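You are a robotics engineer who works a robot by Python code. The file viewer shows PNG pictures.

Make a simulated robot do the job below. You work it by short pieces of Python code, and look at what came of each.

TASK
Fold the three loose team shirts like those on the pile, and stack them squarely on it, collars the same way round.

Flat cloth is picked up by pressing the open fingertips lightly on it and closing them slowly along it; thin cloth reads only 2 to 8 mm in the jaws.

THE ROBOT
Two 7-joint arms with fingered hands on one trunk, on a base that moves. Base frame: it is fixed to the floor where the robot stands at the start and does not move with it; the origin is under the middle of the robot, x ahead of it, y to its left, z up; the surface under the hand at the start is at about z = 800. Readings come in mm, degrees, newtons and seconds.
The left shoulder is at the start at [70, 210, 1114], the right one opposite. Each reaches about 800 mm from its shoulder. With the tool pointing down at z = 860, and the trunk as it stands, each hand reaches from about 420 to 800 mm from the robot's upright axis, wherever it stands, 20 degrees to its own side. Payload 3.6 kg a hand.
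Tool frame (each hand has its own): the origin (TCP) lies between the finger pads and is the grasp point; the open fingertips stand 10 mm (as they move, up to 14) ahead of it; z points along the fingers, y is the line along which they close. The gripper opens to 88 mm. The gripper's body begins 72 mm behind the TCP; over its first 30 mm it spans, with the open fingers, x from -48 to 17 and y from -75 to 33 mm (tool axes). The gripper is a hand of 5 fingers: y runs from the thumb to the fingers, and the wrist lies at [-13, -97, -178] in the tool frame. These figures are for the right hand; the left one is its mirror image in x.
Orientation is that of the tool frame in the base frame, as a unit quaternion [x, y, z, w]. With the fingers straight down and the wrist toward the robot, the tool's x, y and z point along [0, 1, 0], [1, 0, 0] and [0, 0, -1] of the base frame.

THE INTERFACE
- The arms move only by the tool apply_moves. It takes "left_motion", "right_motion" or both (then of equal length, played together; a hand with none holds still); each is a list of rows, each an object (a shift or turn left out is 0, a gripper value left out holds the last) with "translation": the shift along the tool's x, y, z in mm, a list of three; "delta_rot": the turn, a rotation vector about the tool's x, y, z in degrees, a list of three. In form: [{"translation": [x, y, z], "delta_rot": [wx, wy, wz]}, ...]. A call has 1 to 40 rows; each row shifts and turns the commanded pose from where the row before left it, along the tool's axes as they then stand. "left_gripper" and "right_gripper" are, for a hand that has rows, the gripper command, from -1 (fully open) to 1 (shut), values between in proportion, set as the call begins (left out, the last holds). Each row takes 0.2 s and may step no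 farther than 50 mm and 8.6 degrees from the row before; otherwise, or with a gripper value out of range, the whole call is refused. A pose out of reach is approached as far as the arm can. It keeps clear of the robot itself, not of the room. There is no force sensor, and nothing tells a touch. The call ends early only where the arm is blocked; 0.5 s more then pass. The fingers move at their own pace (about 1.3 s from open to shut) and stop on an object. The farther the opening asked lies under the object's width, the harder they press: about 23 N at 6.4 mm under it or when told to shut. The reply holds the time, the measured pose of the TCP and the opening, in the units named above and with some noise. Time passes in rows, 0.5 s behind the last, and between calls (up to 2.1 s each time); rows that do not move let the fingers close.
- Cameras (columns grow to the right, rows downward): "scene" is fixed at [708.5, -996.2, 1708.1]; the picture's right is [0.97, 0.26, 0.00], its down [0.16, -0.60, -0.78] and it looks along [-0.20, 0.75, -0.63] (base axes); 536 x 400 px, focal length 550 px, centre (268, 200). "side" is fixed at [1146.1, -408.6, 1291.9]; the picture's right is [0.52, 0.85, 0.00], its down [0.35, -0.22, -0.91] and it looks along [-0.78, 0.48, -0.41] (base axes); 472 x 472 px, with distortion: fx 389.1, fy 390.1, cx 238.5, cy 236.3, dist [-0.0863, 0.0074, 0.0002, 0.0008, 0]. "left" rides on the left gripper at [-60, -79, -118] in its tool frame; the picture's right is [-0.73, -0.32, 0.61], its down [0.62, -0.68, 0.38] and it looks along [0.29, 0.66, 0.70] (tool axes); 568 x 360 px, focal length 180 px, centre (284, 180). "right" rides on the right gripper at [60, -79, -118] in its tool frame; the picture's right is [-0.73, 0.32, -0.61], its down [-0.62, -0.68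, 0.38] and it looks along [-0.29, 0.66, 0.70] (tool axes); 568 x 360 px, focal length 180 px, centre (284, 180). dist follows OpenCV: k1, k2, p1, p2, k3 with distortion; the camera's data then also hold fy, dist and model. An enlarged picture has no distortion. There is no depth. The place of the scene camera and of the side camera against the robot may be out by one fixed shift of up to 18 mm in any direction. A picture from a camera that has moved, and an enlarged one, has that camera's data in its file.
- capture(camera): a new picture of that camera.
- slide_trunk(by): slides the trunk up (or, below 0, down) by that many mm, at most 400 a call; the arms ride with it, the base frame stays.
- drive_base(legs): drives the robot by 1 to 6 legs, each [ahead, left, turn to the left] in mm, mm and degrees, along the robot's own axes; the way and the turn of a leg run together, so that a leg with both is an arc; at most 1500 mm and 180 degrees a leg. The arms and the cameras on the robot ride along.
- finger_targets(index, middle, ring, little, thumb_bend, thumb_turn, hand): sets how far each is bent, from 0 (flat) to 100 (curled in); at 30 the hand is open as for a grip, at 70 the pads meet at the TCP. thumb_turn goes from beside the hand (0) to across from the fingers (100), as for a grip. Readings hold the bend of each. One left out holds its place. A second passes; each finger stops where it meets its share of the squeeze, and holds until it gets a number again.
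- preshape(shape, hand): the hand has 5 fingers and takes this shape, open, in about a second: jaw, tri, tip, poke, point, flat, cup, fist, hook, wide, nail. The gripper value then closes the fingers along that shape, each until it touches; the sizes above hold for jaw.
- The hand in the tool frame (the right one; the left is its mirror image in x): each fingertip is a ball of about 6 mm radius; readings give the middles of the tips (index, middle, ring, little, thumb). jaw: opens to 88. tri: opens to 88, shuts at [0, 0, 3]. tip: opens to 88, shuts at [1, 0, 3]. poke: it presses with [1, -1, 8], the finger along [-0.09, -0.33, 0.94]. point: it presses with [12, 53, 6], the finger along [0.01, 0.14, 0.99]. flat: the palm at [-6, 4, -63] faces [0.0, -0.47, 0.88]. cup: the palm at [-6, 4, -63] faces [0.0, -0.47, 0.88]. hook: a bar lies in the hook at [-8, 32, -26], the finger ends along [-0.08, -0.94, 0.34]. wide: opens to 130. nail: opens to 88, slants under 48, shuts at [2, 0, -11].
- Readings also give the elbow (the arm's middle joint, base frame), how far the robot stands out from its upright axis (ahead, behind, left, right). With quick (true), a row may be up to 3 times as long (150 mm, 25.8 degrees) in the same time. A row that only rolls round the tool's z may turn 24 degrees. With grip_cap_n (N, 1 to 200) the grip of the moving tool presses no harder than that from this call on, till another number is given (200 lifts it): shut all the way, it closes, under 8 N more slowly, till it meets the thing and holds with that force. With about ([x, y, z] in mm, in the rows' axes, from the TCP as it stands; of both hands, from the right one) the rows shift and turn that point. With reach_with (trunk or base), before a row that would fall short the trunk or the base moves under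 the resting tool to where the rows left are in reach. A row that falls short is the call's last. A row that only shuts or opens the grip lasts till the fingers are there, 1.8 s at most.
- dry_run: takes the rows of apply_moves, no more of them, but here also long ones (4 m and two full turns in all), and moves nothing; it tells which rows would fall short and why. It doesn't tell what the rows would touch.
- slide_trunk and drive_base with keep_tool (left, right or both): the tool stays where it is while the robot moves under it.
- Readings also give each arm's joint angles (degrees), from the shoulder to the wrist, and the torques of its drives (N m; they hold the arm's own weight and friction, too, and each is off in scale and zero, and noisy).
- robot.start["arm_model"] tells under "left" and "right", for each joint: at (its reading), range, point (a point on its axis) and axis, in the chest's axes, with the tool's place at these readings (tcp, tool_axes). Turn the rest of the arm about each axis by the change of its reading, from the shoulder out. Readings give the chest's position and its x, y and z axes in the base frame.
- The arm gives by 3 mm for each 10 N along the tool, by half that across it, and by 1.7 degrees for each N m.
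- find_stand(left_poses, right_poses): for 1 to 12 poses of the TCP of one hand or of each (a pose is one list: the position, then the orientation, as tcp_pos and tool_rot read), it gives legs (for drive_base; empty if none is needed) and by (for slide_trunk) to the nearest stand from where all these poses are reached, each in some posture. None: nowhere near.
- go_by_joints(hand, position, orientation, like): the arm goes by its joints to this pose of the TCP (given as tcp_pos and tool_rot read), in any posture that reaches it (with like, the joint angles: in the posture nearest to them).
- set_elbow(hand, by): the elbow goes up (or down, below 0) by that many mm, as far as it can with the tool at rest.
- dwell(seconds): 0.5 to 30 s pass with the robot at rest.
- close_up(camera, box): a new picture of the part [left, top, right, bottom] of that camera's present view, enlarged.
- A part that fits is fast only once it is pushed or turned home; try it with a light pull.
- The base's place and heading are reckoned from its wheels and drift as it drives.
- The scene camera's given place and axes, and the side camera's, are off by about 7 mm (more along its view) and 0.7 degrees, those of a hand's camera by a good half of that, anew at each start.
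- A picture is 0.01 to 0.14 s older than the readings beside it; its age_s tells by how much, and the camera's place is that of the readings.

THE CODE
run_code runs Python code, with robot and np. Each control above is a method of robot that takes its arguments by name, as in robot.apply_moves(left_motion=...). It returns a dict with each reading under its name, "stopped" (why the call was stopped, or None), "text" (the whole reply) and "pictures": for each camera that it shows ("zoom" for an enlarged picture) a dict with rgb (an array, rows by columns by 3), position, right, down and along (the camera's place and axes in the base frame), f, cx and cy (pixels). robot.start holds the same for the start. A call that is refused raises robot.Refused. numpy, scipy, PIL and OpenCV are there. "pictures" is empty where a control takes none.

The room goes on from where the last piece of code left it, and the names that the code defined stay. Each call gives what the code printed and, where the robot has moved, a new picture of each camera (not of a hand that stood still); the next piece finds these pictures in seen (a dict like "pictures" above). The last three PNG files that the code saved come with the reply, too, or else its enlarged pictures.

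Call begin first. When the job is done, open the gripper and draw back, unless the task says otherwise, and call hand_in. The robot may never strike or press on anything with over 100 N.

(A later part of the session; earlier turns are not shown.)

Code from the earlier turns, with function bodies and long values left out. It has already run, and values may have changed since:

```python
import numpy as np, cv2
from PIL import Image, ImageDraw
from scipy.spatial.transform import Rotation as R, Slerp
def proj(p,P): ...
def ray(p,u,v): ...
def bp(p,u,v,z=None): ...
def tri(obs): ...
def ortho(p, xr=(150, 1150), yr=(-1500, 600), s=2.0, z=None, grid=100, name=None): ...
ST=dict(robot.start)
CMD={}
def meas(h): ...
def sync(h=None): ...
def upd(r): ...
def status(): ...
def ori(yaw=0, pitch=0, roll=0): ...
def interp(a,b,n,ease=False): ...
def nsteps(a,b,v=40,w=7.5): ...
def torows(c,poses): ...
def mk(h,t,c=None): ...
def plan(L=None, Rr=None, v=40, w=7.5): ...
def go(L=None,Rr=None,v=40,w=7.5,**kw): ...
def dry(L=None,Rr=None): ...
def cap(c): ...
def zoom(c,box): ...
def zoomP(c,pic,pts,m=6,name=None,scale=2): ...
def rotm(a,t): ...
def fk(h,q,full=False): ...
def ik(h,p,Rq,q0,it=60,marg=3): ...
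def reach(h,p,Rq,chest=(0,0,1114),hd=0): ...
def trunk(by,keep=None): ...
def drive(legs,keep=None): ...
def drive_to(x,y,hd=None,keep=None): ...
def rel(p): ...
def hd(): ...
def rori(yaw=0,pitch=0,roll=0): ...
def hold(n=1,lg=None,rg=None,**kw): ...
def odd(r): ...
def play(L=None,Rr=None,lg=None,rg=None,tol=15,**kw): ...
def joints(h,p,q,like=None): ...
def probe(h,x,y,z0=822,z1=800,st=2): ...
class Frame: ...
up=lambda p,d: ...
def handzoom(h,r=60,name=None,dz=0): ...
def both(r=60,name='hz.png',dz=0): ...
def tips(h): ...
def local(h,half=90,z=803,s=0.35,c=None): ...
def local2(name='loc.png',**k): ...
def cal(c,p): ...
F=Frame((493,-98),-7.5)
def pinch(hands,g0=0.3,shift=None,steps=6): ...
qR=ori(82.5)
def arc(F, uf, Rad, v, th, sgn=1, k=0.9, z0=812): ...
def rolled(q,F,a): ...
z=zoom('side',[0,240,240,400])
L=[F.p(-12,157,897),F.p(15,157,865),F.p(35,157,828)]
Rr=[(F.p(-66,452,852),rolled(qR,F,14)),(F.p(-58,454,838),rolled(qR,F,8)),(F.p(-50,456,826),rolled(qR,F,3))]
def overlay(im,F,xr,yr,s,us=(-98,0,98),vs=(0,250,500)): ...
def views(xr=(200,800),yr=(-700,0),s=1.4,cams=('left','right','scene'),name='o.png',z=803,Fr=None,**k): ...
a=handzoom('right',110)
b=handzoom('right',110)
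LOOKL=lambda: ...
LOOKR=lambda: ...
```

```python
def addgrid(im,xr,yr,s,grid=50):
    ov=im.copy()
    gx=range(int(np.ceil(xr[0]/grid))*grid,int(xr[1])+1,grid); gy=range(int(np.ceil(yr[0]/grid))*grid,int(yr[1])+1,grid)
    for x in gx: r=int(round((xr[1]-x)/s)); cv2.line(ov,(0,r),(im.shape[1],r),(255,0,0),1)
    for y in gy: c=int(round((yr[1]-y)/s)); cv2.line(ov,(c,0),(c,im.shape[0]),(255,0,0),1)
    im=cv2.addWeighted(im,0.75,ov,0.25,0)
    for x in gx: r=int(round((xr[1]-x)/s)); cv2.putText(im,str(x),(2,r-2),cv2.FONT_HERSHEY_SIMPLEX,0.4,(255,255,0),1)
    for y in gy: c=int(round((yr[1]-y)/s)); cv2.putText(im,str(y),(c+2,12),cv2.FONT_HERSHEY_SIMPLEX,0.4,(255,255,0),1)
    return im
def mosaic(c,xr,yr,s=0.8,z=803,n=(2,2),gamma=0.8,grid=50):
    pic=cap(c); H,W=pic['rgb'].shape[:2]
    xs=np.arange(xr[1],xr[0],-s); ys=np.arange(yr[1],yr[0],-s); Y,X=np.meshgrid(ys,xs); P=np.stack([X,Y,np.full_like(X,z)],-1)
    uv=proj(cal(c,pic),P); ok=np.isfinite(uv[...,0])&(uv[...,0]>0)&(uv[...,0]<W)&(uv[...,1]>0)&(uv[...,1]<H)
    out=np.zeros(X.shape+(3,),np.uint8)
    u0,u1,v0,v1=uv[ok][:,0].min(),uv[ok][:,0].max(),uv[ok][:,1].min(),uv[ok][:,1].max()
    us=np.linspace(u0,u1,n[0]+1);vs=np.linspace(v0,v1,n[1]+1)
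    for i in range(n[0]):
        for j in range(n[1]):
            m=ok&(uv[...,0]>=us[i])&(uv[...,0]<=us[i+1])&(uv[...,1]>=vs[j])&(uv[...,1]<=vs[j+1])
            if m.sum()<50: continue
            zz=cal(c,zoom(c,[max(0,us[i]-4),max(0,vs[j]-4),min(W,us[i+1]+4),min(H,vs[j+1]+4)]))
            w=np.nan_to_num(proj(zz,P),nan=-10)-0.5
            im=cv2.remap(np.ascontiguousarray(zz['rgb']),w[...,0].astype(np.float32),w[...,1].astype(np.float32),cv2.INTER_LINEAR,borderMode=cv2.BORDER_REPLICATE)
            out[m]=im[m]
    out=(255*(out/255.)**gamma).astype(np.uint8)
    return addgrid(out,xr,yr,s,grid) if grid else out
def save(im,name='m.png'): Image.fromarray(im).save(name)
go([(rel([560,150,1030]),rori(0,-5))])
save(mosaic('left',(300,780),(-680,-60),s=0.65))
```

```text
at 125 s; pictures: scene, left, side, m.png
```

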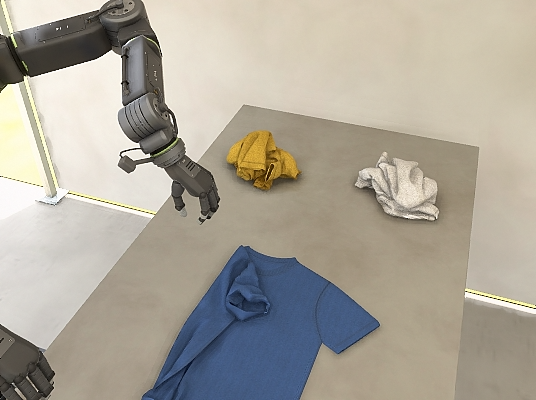

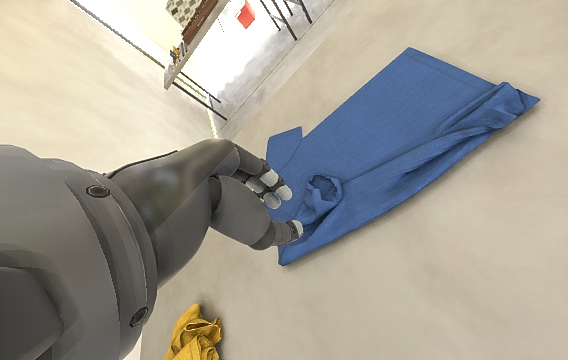

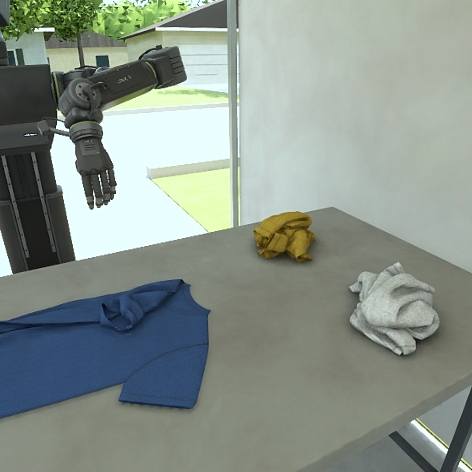

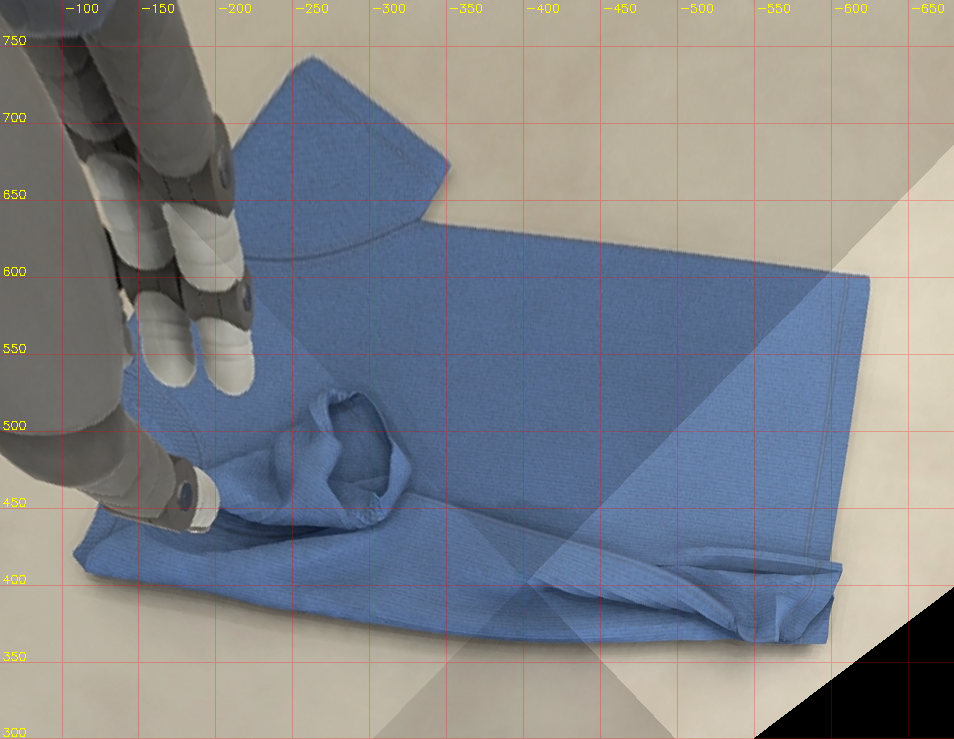

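```python
def mosaic(c,xr,yr,s=0.8,z=803,n=(2,2),gamma=0.8,grid=50):
    pic=cap(c); H,W=pic['rgb'].shape[:2]
    xs=np.arange(xr[1],xr[0],-s); ys=np.arange(yr[1],yr[0],-s); Y,X=np.meshgrid(ys,xs); P=np.stack([X,Y,np.full_like(X,z)],-1)
    uv=proj(cal(c,pic),P); ok=np.isfinite(uv[...,0])&(uv[...,0]>0)&(uv[...,0]<W)&(uv[...,1]>0)&(uv[...,1]<H)
    w=np.nan_to_num(uv,nan=-10)-0.5
    base=cv2.remap(np.ascontiguousarray(pic['rgb']),w[...,0].astype(np.float32),w[...,1].astype(np.float32),cv2.INTER_LINEAR)
    out=base.astype(float)
    u0,u1,v0,v1=uv[ok][:,0].min(),uv[ok][:,0].max(),uv[ok][:,1].min(),uv[ok][:,1].max()
    us=np.linspace(u0,u1,n[0]+1);vs=np.linspace(v0,v1,n[1]+1)
    for i in range(n[0]):
        for j in range(n[1]):
            m=ok&(uv[...,0]>=us[i])&(uv[...,0]<=us[i+1])&(uv[...,1]>=vs[j])&(uv[...,1]<=vs[j+1])
            if m.sum()<50: continue
            zz=cal(c,zoom(c,[max(0,us[i]-4),max(0,vs[j]-4),min(W,us[i+1]+4),min(H,vs[j+1]+4)]))
            w=np.nan_to_num(proj(zz,P),nan=-10)-0.5
            im=cv2.remap(np.ascontiguousarray(zz['rgb']),w[...,0].astype(np.float32),w[...,1].astype(np.float32),cv2.INTER_LINEAR,borderMode=cv2.BORDER_REPLICATE)
            out[m]=im[m]*(base[m].mean(0)/np.maximum(1,im[m].mean(0)))
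    out=(255*(np.clip(out,0,255)/255.)**gamma).astype(np.uint8)
    return addgrid(out,xr,yr,s,grid) if grid else out
go([([440,-170,930],rori(0,0))],[([400,-660,930],rori(0,0))]); status()
a=mosaic('left',(370,570),(-350,-100),s=0.42,z=815,n=(1,1),grid=25)
b=mosaic('right',(300,500),(-650,-430),s=0.42,z=815,n=(1,1),grid=25)
save(np.hstack([a,b]))
zs=zoom('scene',[190,230,310,330]);zd=zoom('side',[70,265,210,345]); 
save(np.hstack([cv2.resize(zs['rgb'],(536,400)),cv2.resize(zd['rgb'],(int(400*zd['rgb'].shape[1]/zd['rgb'].shape[0]),400))]),'z.png')
```

```text
left [ 437.5 -169.6  929.3] err [-2.5  0.4 -0.7] rot err 0.2 gap 22.6 J [94.8, 49.6, -115.7, 89.6, 60.0, -42.5, 58.3]
right [ 397.  -662.9  929.9] err [-3.  -2.9 -0.1] rot err 0.3 gap 22.8 J [100.1, 43.0, -123.8, 91.3, 58.3, -41.6, 69.4]
t 126.9 base [-200.7, -386.6, -4.6] chest [-197.2, -388.3, 1210.7]
at 127 s; pictures: scene, right, left, side, m.png, z.png
```

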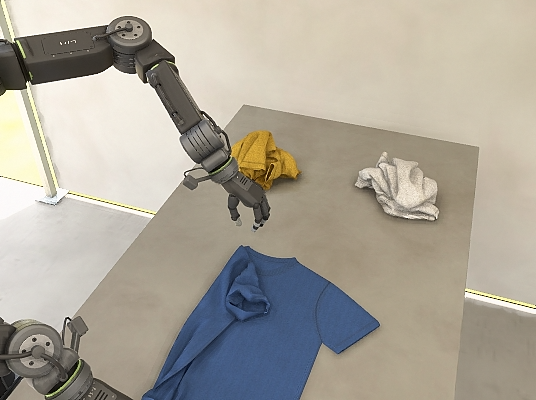

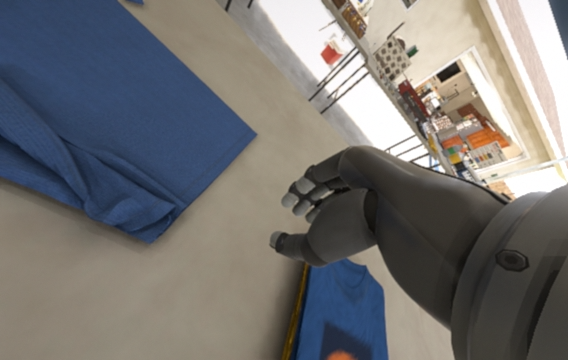

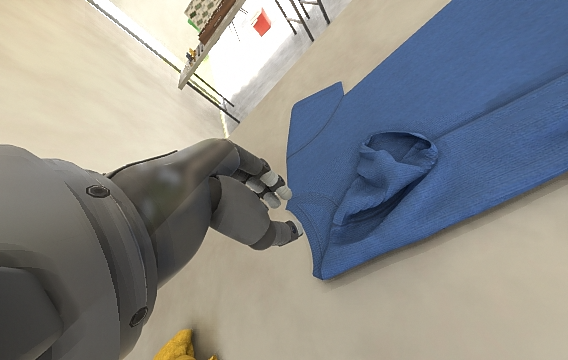

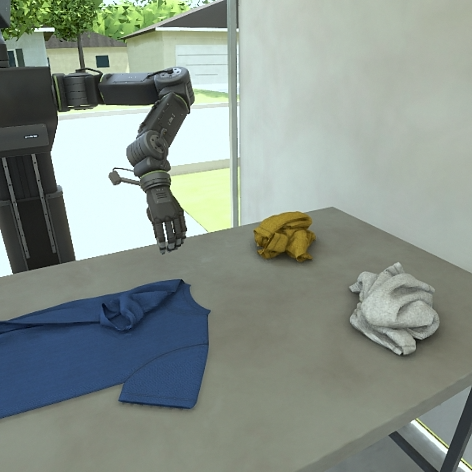

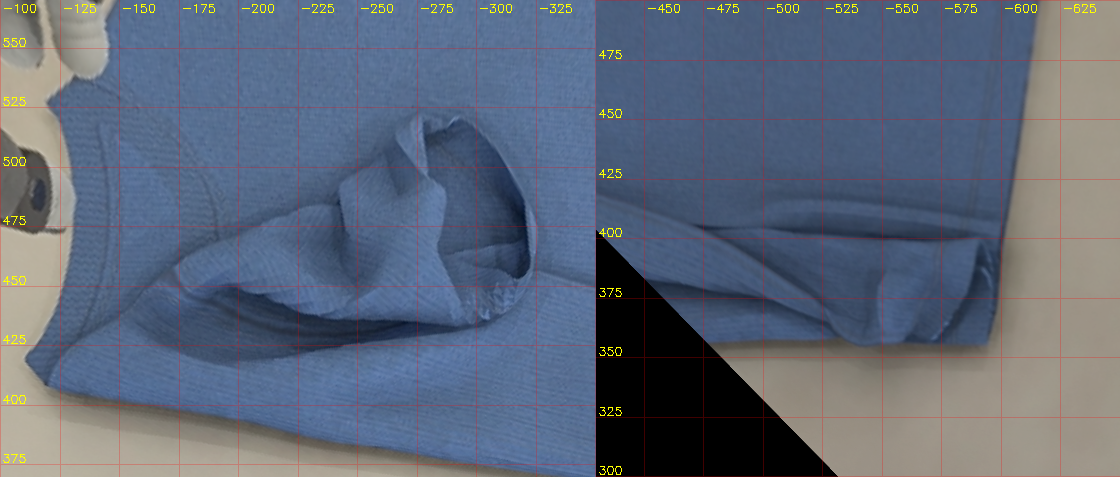

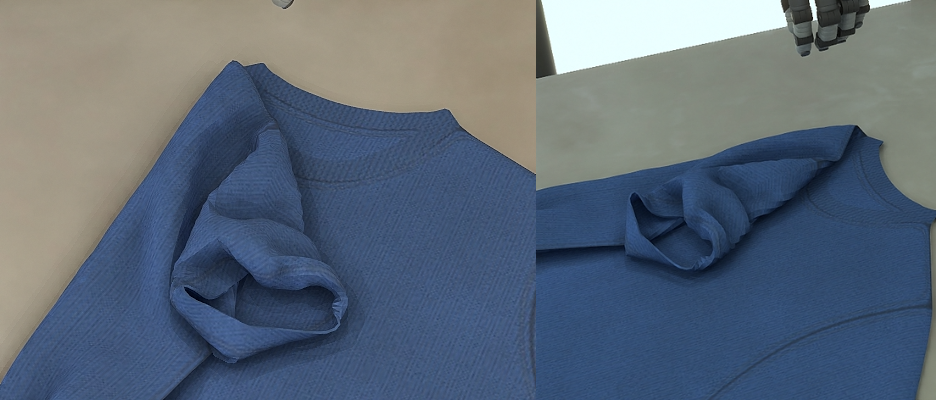

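```python
q0=ori(-7)
go([([478,-272,880],q0)],[([377,-560,880],q0)],lg=-0.9,rg=-0.1)
go([[478,-272,824]],[[377,-560,823]],v=15)
hold(3,lg=1,rg=1); print(ST['left_finger_gap'],ST['right_finger_gap'])
go([[455,-262,880],[400,-250,910]],[[370,-558,845],[345,-555,865]],v=12)
a,b=both(110,'h1.png'); status()
```

```text
20.0 0.0
left [ 399.4 -249.5  910.4] err [-0.6  0.5  0.4] rot err 0.3 gap 0.1 J [90.5, 43.5, -113.8, 98.0, 47.5, -49.5, 74.3]
right [ 343.7 -554.6  865. ] err [-1.3  0.4  0. ] rot err 0.4 gap 0.0 J [88.5, 32.9, -120.3, 99.8, 38.5, -55.3, 96.2]
t 135.0 base [-200.7, -386.6, -4.6] chest [-197.6, -386.5, 1216.1]
at 136 s; pictures: scene, right, left, side, h1.png
```

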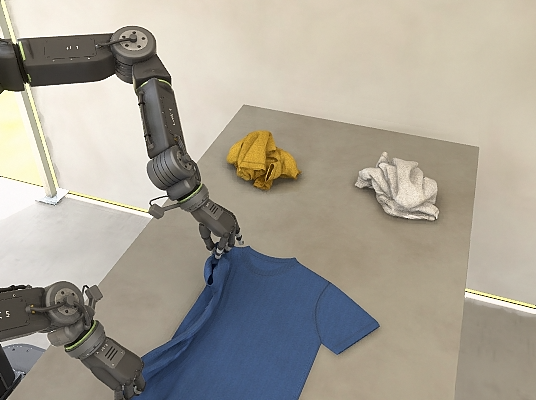

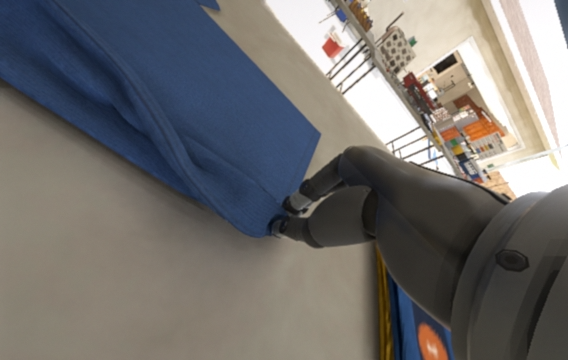

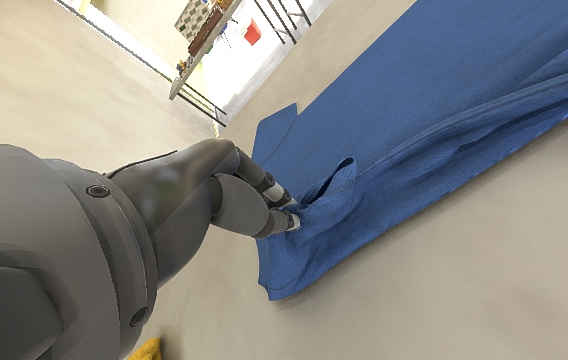

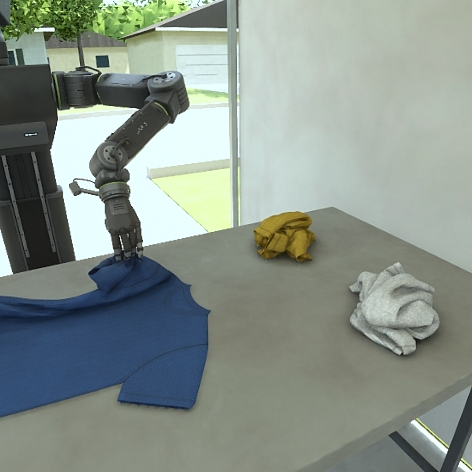

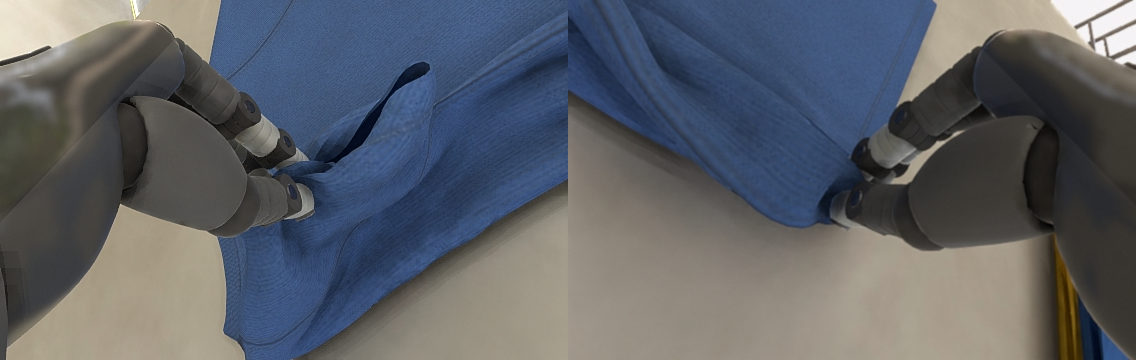

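```python
go([[340,-243,900],[290,-238,865],[262,-235,835]],[[315,-553,865],[288,-551,845],[270,-550,828]],v=10)
a,b=both(110,'h1.png'); status()
```

```text
left [ 261.  -235.1  836.1] err [-1.  -0.1  1.1] rot err 0.4 gap 0.1 J [76.6, 53.9, -117.4, 120.9, 18.5, -59.3, 95.0]
right [ 269.3 -547.5  827.1] err [-0.7  2.5 -0.9] rot err 0.4 gap 0.0 J [83.0, 35.6, -124.1, 111.4, 25.1, -62.5, 108.6]
t 139.8 base [-200.7, -386.6, -4.6] chest [-197.8, -386.8, 1221.2]
at 140 s; pictures: scene, right, left, side, h1.png
```

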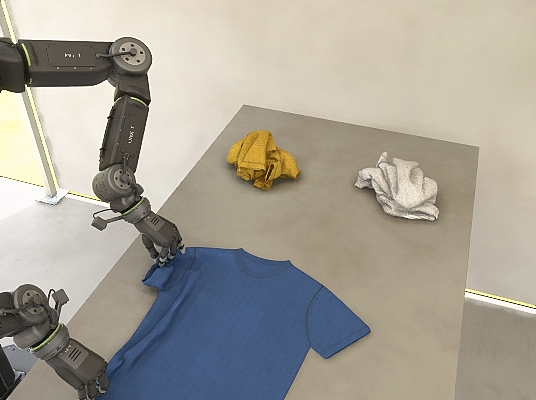

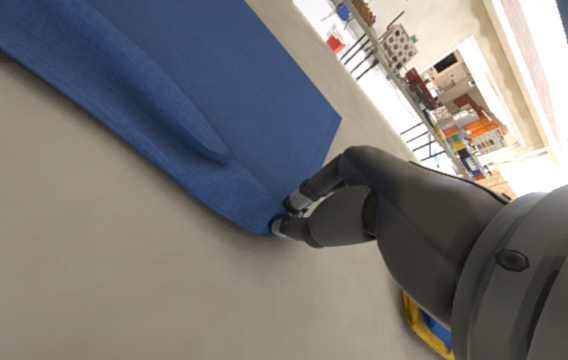

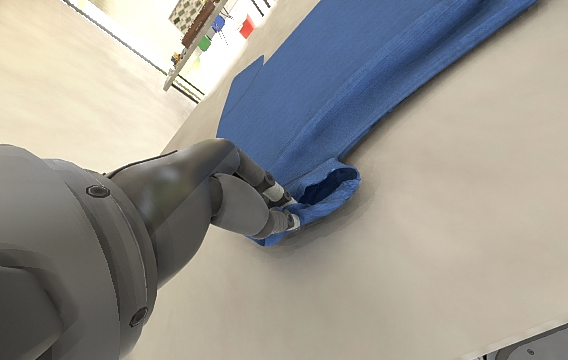

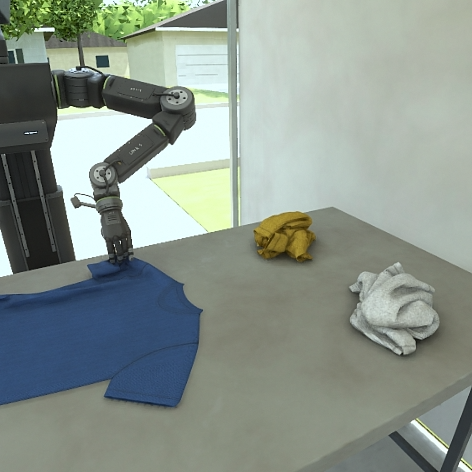

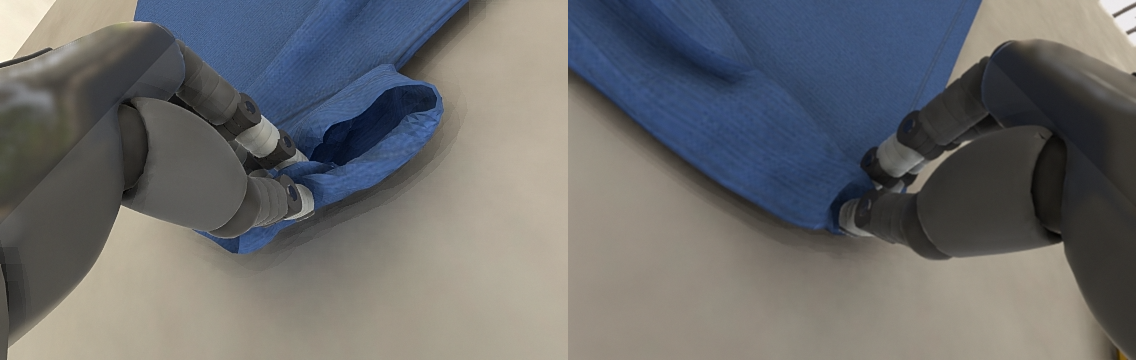

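```python
hold(2,lg=0.0,rg=0.0)
go([up(CMD['left'][0],70)],[up(CMD['right'][0],70)],v=15)
go([(rel([520,290,1040]),rori(0))],[(rel([500,-260,1040]),rori(0))])
save(mosaic('left',(150,760),(-680,-60),s=0.8))
```

```text
at 144 s; pictures: scene, right, left, side, m.png
```

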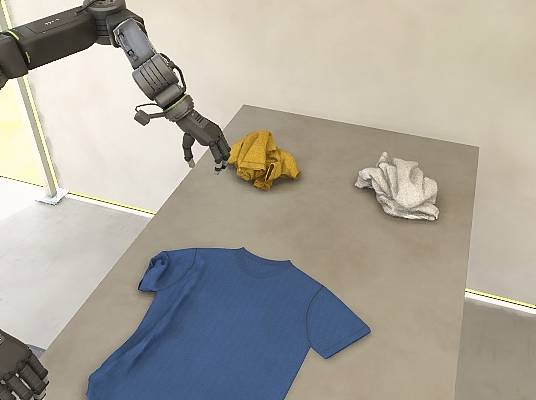

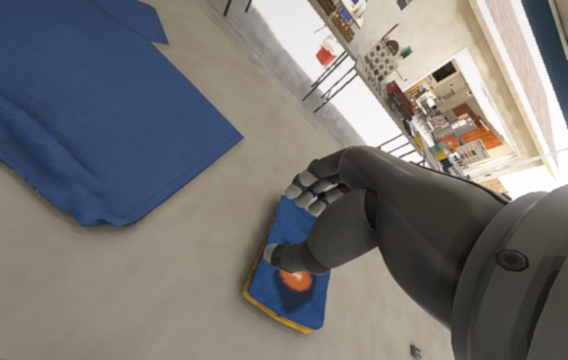

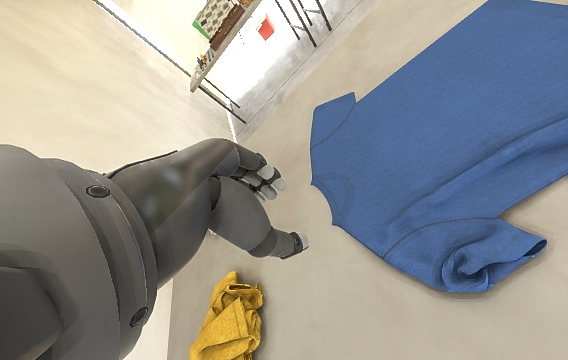

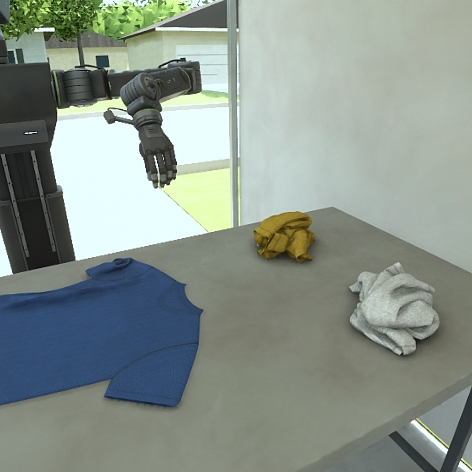

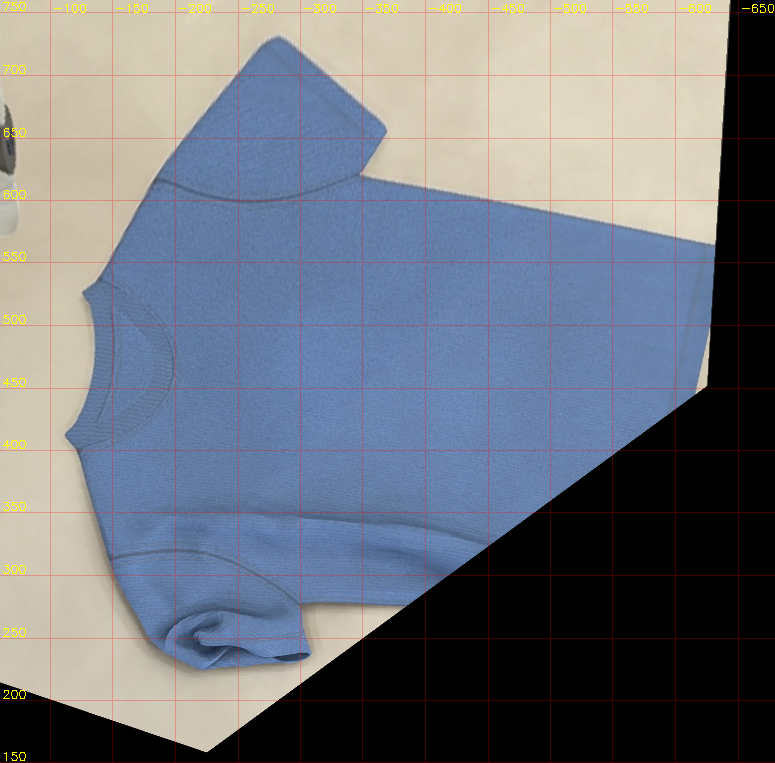

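```python
def shape(h,s):
    r=upd(robot.preshape(shape=s,hand=h)); 
    if r['stopped'] or odd(r): print(r['stopped'],odd(r))
    return r
shape('left','flat'); print(ST['left_fingertips'],ST['left_bend'])
go([([420,-100,930],rori(0,20))]); print(tips('left').round(1)); status()
pc=cap('scene');pd=cap('side')
p=CMD['left'][0]
pts=[p+d for d in [(-220,-120,-100),(130,120,200),(-220,120,-100),(130,-120,-100)]]
a=zoomP('scene',cal('scene',pc),pts);b=zoomP('side',cal('side',pd),pts)
def hcat(ims,H=400): return np.hstack([cv2.resize(i,(int(H*i.shape[1]/i.shape[0]),H),interpolation=cv2.INTER_AREA) for i in ims])
save(hcat([a['rgb'],b['rgb']]),'z.png')
```

```text
[[-10.1, 77.3, -16.3], [8.7, 83.4, -10.7], [27.6, 75.3, -14.8], [44.9, 60.1, -26.3], [-37.1, 45.0, -37.5]] [4.0, 4.0, 7.0, 8.0, 73.0, 27.0]
[[ 486.6 -115.   973.4]
 [ 499.4  -96.8  975.7]
 [ 491.4  -78.2  978.1]
 [ 473.2  -57.1  980.5]
 [ 446.7 -136.3  983.4]]
left [419.4 -99.7 930.3] err [-0.6  0.3  0.3] rot err 0.4 gap 0.1 J [77.7, 67.9, -102.0, 101.6, 17.8, -33.7, 79.4]
right [ 276.9 -684.  1039.6] err [ 0.1  1.9 -0.4] rot err 0.2 gap 44.6 J [112.7, 68.0, -115.5, 123.8, 61.0, -62.2, 64.7]
t 146.8 base [-200.6, -386.5, -4.6] chest [-197.6, -387.9, 1213.8]
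at 147 s; pictures: scene, left, side, z.png
```

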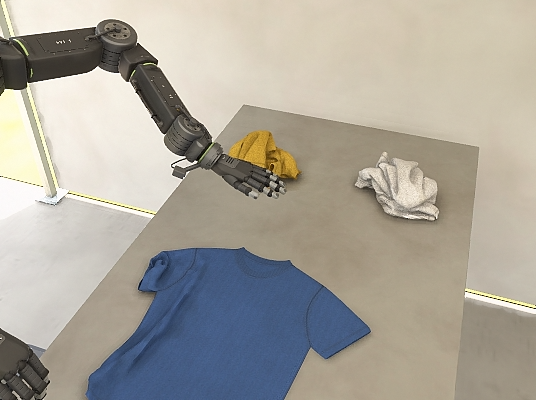

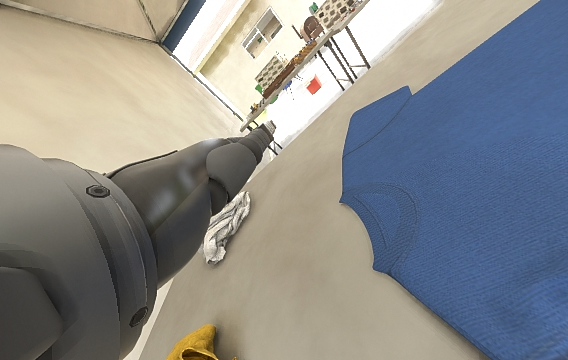

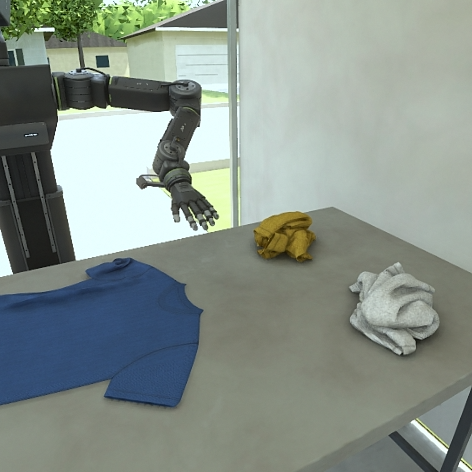

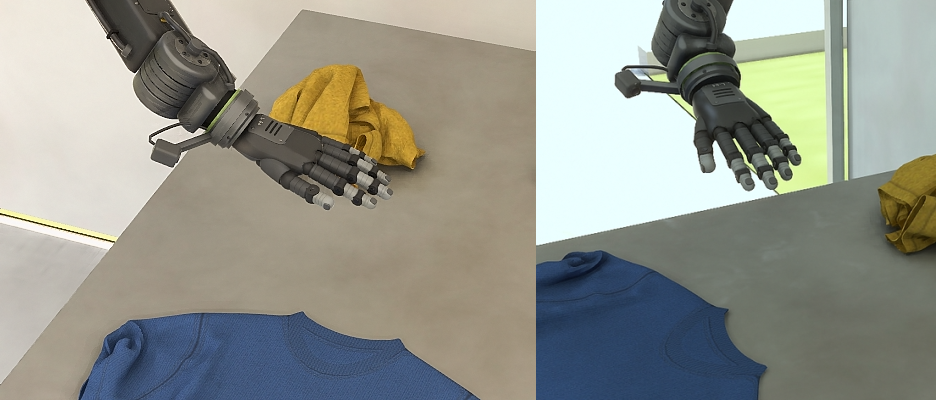

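```python
def flatpose(h,x,y,ztop,yaw,pitch=18,press=1.5):
    # TCP pose that puts the middle finger pad at (x,y) on a surface at ztop
    q=ori(yaw,pitch); t=np.array([8.7 if h=='left' else -8.7,83.4,-10.7])
    return (np.array([x,y,ztop+6.5-press])-q.apply(t),q)
def fl(h,x,y,z,yaw,**k): return flatpose(h,x,y,z,yaw,**k)
pin=[420,-400,810]
W=[fl('left',340,-222,860,-10),fl('left',340,-222,804,-10),fl('left',175,-195,804,-10),fl('left',175,-195,870,-10)]
print(dry(W,[(up(pin,50),ori(0)),pin,pin,pin])['text'])
```

```text
every row is in reach
left fingertips at the last pose, as now bent (base frame): [[165.0, -211.0, 881.0], [178.0, -195.0, 882.0], [173.0, -176.0, 885.0], [157.0, -154.0, 888.0], [124.0, -229.0, 892.0]]
right fingertips at the last pose, as now bent (base frame): [[447.0, -397.0, 806.0], [446.0, -411.0, 806.0], [445.0, -426.0, 809.0], [446.0, -438.0, 819.0], [390.0, -397.0, 806.0]]
at 147 s; pictures: scene, side
```

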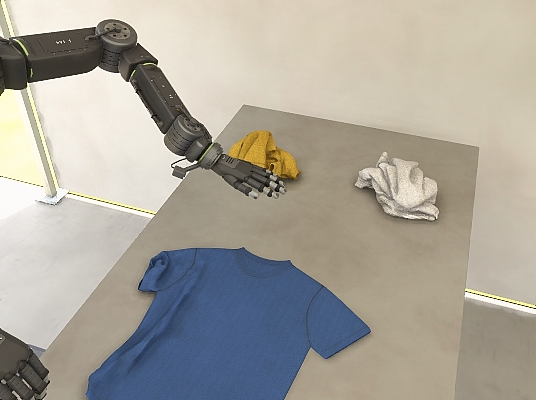

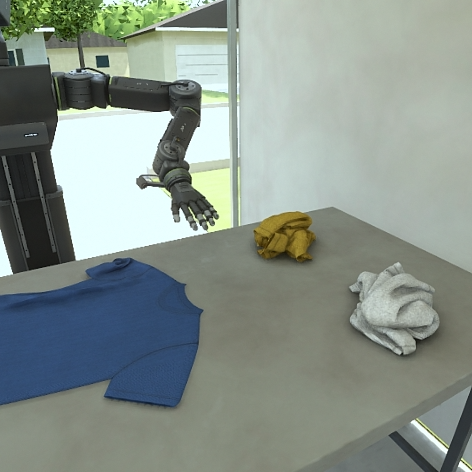

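```python
pin=np.array([455,-265,810.])
W=[fl('left',335,-215,860,-10),fl('left',335,-215,804,-10),fl('left',175,-190,804,-10),fl('left',175,-190,870,-10)]
t=dry(W,[(up(pin,50),ori(45)),pin,pin,pin])['text']; print(t)
if t.startswith('every'):
    go([fl('left',335,-215,900,-10)],[(up(pin,120)+[0,-100,0],ori(45))],rg=0.6)
    go([W[0]],[up(pin,40)]); go([W[1]],[pin],v=15); status()
    go([W[2]],v=10); status()
    go([W[3]],[up(pin,60)],v=20)
    z=zoom('scene',[60,220,300,400]); save(z['rgb'],'z.png')
```

```text
right hand would fall short: row 1, 2, 3, 4 (row 1: the arm is stretched; short by 30.0 mm and 3.0 degrees; no clear posture reaches the last pose from here; it does with the base 71.0 mm ahead and 71.0 to the left; with reach_with the robot looks for a place from which the rows are in reach)
left fingertips at the last pose, as now bent (base frame): [[165.0, -206.0, 881.0], [178.0, -190.0, 882.0], [173.0, -171.0, 884.0], [156.0, -149.0, 887.0], [123.0, -224.0, 892.0]]
right fingertips at the last pose, as now bent (base frame): [[482.0, -262.0, 806.0], [481.0, -276.0, 806.0], [480.0, -291.0, 809.0], [481.0, -303.0, 819.0], [425.0, -262.0, 806.0]]
at 147 s; pictures: scene, side
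```

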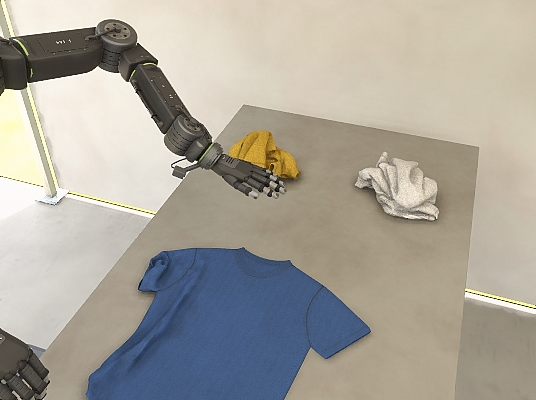

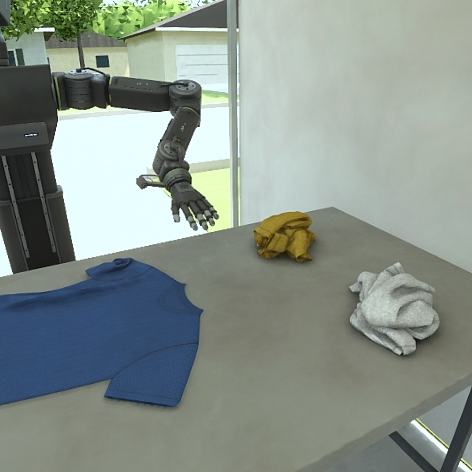

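```python
shape('right','flat')
drive_to(-195,-310)
W=[fl('left',335,-215,860,-22),fl('left',335,-215,804,-22),fl('left',175,-190,804,-22),fl('left',175,-190,870,-22)]
PN=[fl('right',470,-255,860,35),fl('right',470,-255,804,35,press=4)]
t=dry(W,[PN[0],PN[1],PN[1],PN[1]])['text']; print(t)
if t.startswith('every'):
    go([fl('left',335,-200,900,-22)],[fl('right',450,-300,920,35)])
    go([W[0]],[PN[0]]); go([W[1]],[PN[1]],v=15); status()
    go([W[2]],v=10); status()
    go([W[3]],[PN[0]],v=20)
    z=zoom('scene',[60,220,300,400]); save(z['rgb'],'z.png')
```

```text
every row is in reach
left fingertips at the last pose, as now bent (base frame): [[164.0, -205.0, 881.0], [180.0, -192.0, 880.0], [179.0, -172.0, 883.0], [167.0, -147.0, 886.0], [120.0, -214.0, 890.0]]
right fingertips at the last pose, as now bent (base frame): [[454.0, -243.0, 816.0], [473.0, -253.0, 814.0], [477.0, -273.0, 817.0], [471.0, -300.0, 821.0], [411.0, -244.0, 824.0]]
left [ 262.9 -193.8  772.9] err [ 1.6  0.8 -0.2] rot err 0.3 gap 0.1 J [49.2, 52.4, -103.8, 111.4, -23.0, -48.2, 100.0]
right [ 402.  -291.4  771.1] err [-0.7  0.1  0.5] rot err 0.3 gap 80.8 J [61.0, 10.6, -103.8, 61.8, 5.5, -18.3, 76.5]
t 154.9 base [-193.0, -310.9, -4.6] chest [-190.2, -309.4, 1215.8]
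left [ 103.9 -169.7  772.7] err [ 2.6 -0.1 -0.4] rot err 0.3 gap 0.1 J [33.9, 61.3, -112.3, 128.6, -46.0, -64.8, 105.4]
right [ 401.9 -291.1  771.5] err [-0.8  0.4  0.9] rot err 0.2 gap 80.8 J [61.2, 10.6, -103.9, 62.0, 5.6, -18.4, 76.5]
t 158.8 base [-193.0, -310.9, -4.6] chest [-191.2, -309.1, 1214.8]
at 160 s; pictures: scene, right, left, side, z.png
```

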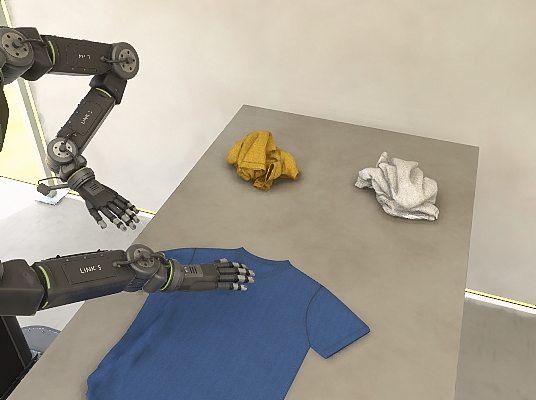

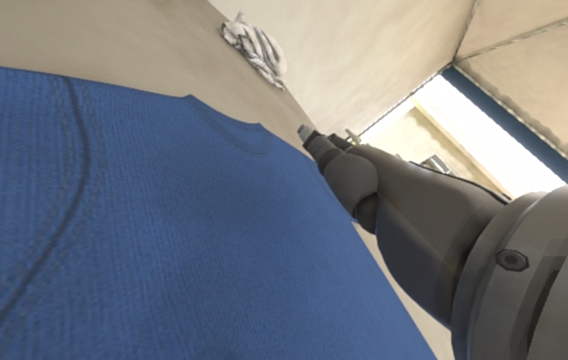

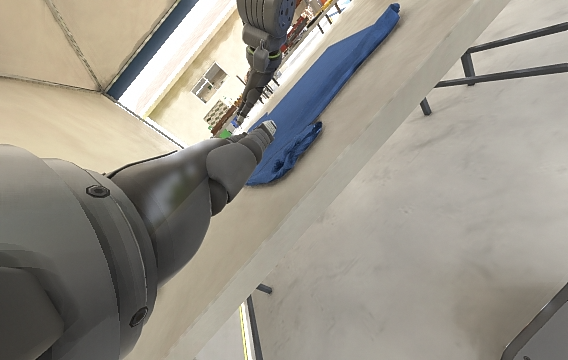

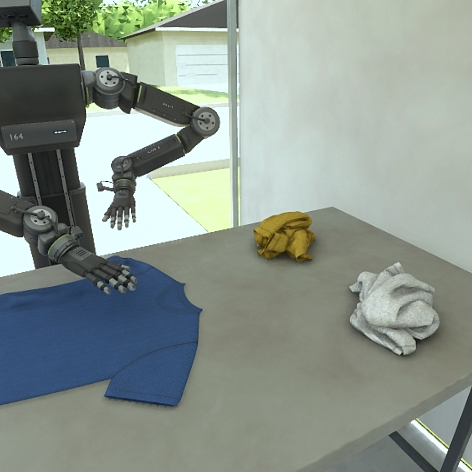

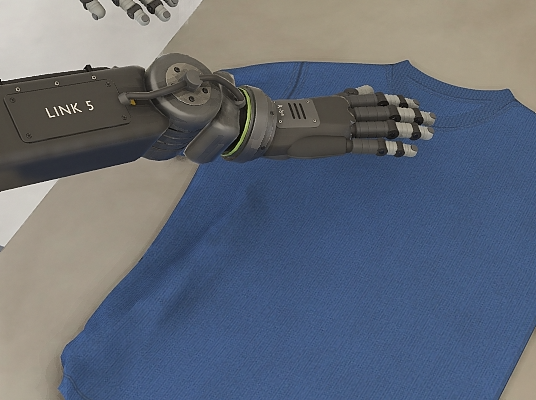

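```python
print(ST['left_fingertips'],ST['left_bend']);print(ST['right_fingertips'],ST['right_bend'])
go(Rr=[fl('right',430,-520,900,10)])
z=zoom('scene',[60,220,300,400]); save(z['rgb'],'z.png')
```

```text
[[-9.7, 81.7, -21.3], [9.6, 90.1, -15.9], [27.5, 82.0, -21.3], [47.0, 64.0, -30.2], [-34.1, 46.4, -39.9]] [0.0, 0.0, 0.0, 0.0, 70.0, 0.0]
[[10.3, 81.0, -20.8], [-9.0, 88.9, -15.4], [-28.1, 82.2, -21.0], [-46.4, 62.2, -30.4], [34.0, 48.5, -39.8]] [1.0, 0.0, 0.0, 0.0, 32.0, 0.0]
at 162 s; pictures: scene, right, side, z.png
```

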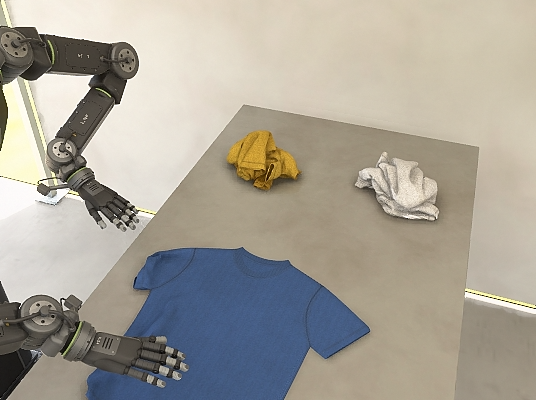

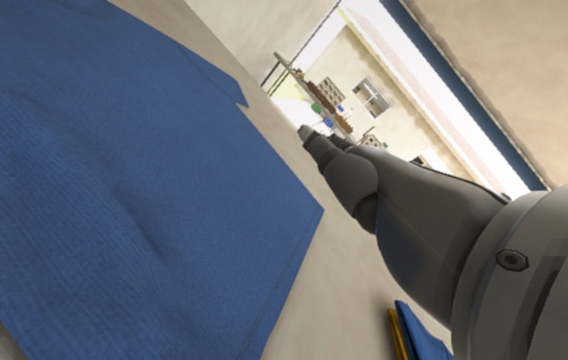

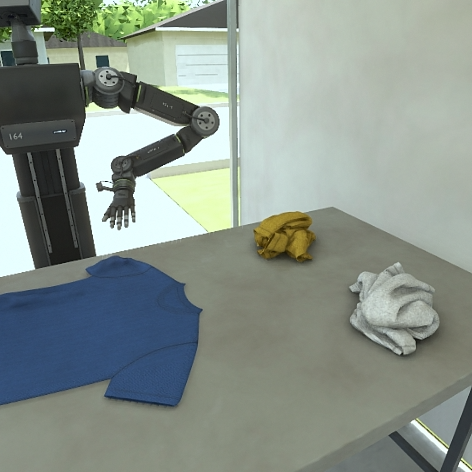

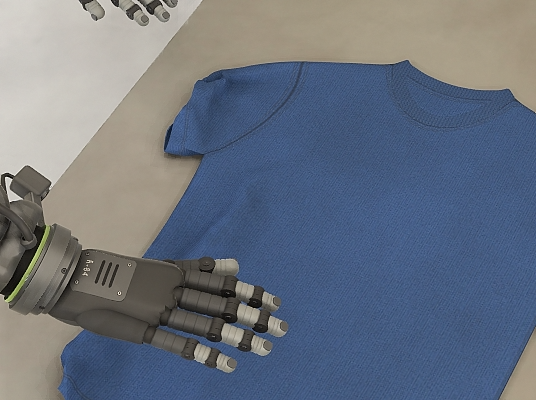

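```python
def flatpose(h,x,y,ztop,yaw,pitch=18,press=1.5):
    q=ori(yaw,pitch); t=np.array([9.3 if h=='left' else -9.3,89.5,-15.7])
    return (np.array([x,y,ztop+6.5-press])-q.apply(t),q)
def stroke(h,a,b,yaw,z=804,press=1.5,v=12,lift=50):
    k='L' if h=='left' else 'Rr'
    go(**{k:[fl(h,a[0],a[1],z+lift,yaw)]})
    go(**{k:[fl(h,a[0],a[1],z,yaw,press=press)]},v=20)
    e0=meas(h)[0]-CMD[h][0]
    go(**{k:[fl(h,b[0],b[1],z,yaw,press=press)]},v=v)
    e1=meas(h)[0]-CMD[h][0]
    go(**{k:[fl(h,b[0],b[1],z+lift,yaw)]},v=25)
    print('stroke err',e0.round(1),e1.round(1))
def pinat(h,p,yaw,z=804,press=4):
    k='L' if h=='left' else 'Rr'
    go(**{k:[fl(h,p[0],p[1],z+50,yaw)]}); go(**{k:[fl(h,p[0],p[1],z,yaw,press=press)]},v=15)
    print('pin err',(meas(h)[0]-CMD[h][0]).round(1))
def raise_(h,d=60,v=25):
    k='L' if h=='left' else 'Rr'; go(**{k:[up(CMD[h][0],d)]},v=v)
pinat('right',(470,-255),35)
stroke('left',(330,-205),(175,-180),-22)
stroke('left',(320,-245),(185,-250),-22)
raise_('right'); go([fl('left',200,-50,950,-10)],[fl('right',380,-640,930,10)])
z=zoom('scene',[60,220,300,400]); save(z['rgb'],'z.png')
```

```text
pin err [-0.4  1.8 -0.1]
stroke err [ 1.3 -1.5  0.5] [ 2.9 -1.5  0.7]
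stroke err [ 1.5 -1.1 -0.3] [ 0.9 -1.2 -0.4]
NOTE {'left hand out of reach, approached as far as the arm can': 'row 4 (row 4: joint 4 at its end (1 is at the shoulder); short by 10.0 mm and 1.0 degrees)'}
STOPPED: None err 222.4854270100843
left [ 113.9 -164.8  849.6] err [  -5.4 -119.6  -62.8] rot err 7.8 gap 0.1 J [27.1, 69.4, -97.4, 144.0, -37.4, -68.0, 94.0]
right [ 358.5 -434.4  850.7] err [ 59.2 210.4 -41.7] rot err 15.2 gap 80.8 J [70.3, 40.7, -105.7, 99.0, 5.4, -32.3, 81.7]
t 181.5 base [-193.0, -310.9, -4.6] chest [-193.3, -310.1, 1214.4]
Traceback (most recent call last):
  File "code43", line 23, in <module>
    raise_('right'); go([fl('left',200,-50,950,-10)],[fl('right',380,-640,930,10)])
                     ~~^^^^^^^^^^^^^^^^^^^^^^^^^^^^^^^^^^^^^^^^^^^^^^^^^^^^^^^^^^^^
  File "code3", line 71, in go
    PL,PR=plan(L,Rr,v,w); return play(PL,PR,**kw)
                                 ~~~~^^^^^^^^^^^^
  File "code17", line 23, in play
    print('STOPPED:',r['stopped'],'err',err); status(); sync(); raise RuntimeError('short or stopped')
                                                                ^^^^^^^^^^^^^^^^^^^^^^^^^^^^^^^^^^^^^^
RuntimeError: short or stopped
at 182 s; pictures: scene, right, left, side
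```

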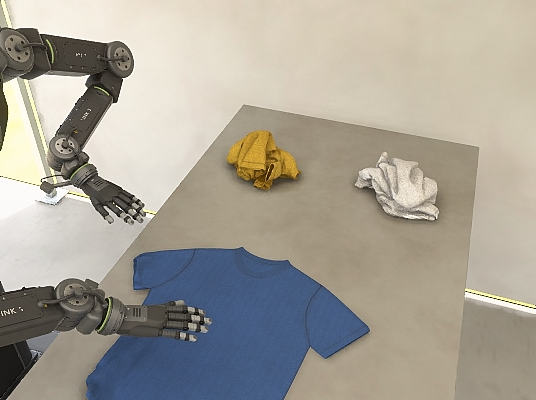

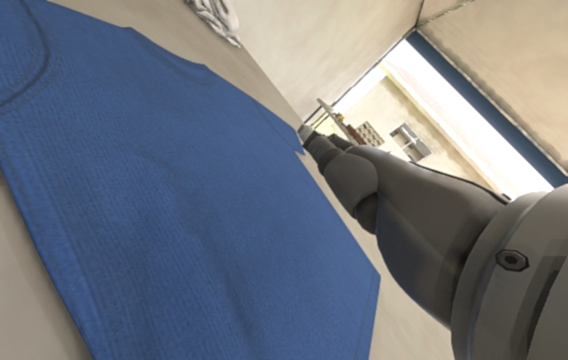

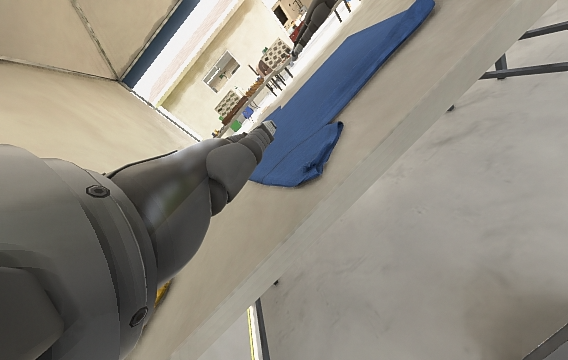

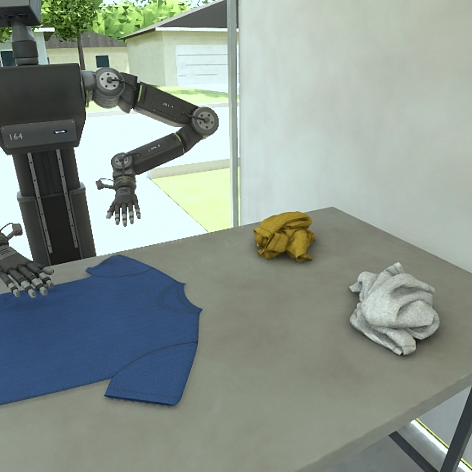

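```python
def home(z=1030,x=520,y=260,lg=None,rg=None):
    go([(rel([x,y,z]),rori(0))],[(rel([x,-y,z]),rori(0))],lg=lg,rg=rg)
home()
drive_to(-215,-450)
a=mosaic('left',(150,600),(-680,-60),s=0.8);b=mosaic('right',(150,600),(-680,-350),s=0.8)
save(np.hstack([a,b]))
```

```text
NOTE {'left hand out of reach, approached as far as the arm can': 'row 1 (row 1: joint 4 at its end (1 is at the shoulder); short by 36.0 mm and 3.0 degrees)'}
STOPPED: None err 301.2287736492229
left [ 115.9 -163.8  849. ] err [-230.3  -70.4 -181. ] rot err 22.4 gap 0.1 J [27.4, 69.5, -97.1, 143.9, -36.9, -67.7, 94.0]
right [ 351.4 -456.9  873.3] err [  46.9  154.9 -156.7] rot err 30.2 gap 80.8 J [74.7, 44.6, -107.1, 104.4, 12.6, -36.3, 79.7]
t 182.3 base [-193.0, -310.9, -4.6] chest [-193.8, -310.5, 1214.8]
Traceback (most recent call last):
  File "code44", line 4, in <module>
    home()
    ~~~~^^
  File "code44", line 3, in home
    go([(rel([x,y,z]),rori(0))],[(rel([x,-y,z]),rori(0))],lg=lg,rg=rg)
    ~~^^^^^^^^^^^^^^^^^^^^^^^^^^^^^^^^^^^^^^^^^^^^^^^^^^^^^^^^^^^^^^^^
  File "code3", line 71, in go
    PL,PR=plan(L,Rr,v,w); return play(PL,PR,**kw)
                                 ~~~~^^^^^^^^^^^^
  File "code17", line 23, in play
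    print('STOPPED:',r['stopped'],'err',err); status(); sync(); raise RuntimeError('short or stopped')
                                                                ^^^^^^^^^^^^^^^^^^^^^^^^^^^^^^^^^^^^^^
RuntimeError: short or stopped
at 182 s; pictures: scene, right, side
```

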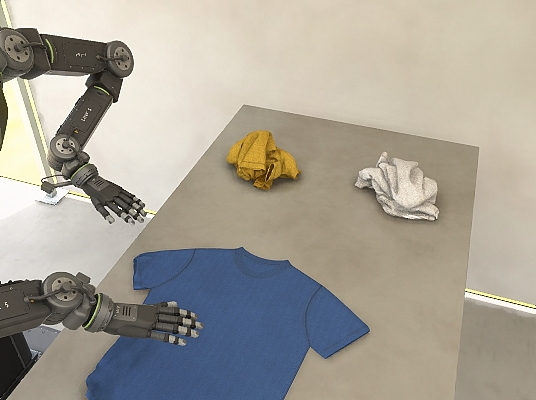

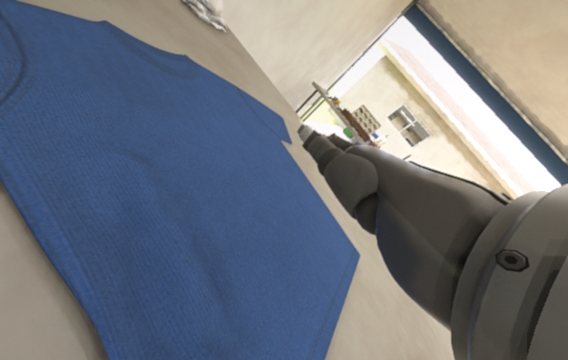

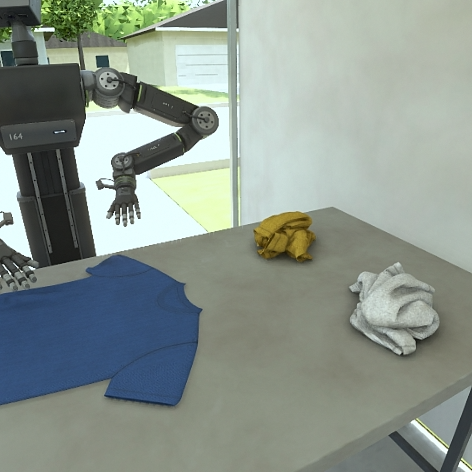

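```python
def unrel(P):
    bx,by,bh=ST['robot x, y, heading']
    return R.from_euler('z',-bh,degrees=True).apply([P[0]-bx,P[1]-by,0])+np.array([0,0,P[2]])
def home(z=1030,x=520,y=260,lg=None,rg=None):
    W={}
    for h,sg in [('left',1),('right',-1)]:
        p=unrel(CMD[h][0])
        W[h]=[(rel([max(p[0],450),p[1],max(p[2]+10,880)]),None),(rel([x,sg*y,z]),rori(0))]
    go(W['left'],W['right'],lg=lg,rg=rg)
home()
drive_to(-215,-450)
a=mosaic('left',(150,600),(-680,-60),s=0.8);b=mosaic('right',(150,600),(-680,-350),s=0.8)
save(np.hstack([a,b]))
```

```text
at 188 s; pictures: scene, right, left, side, m.png
```

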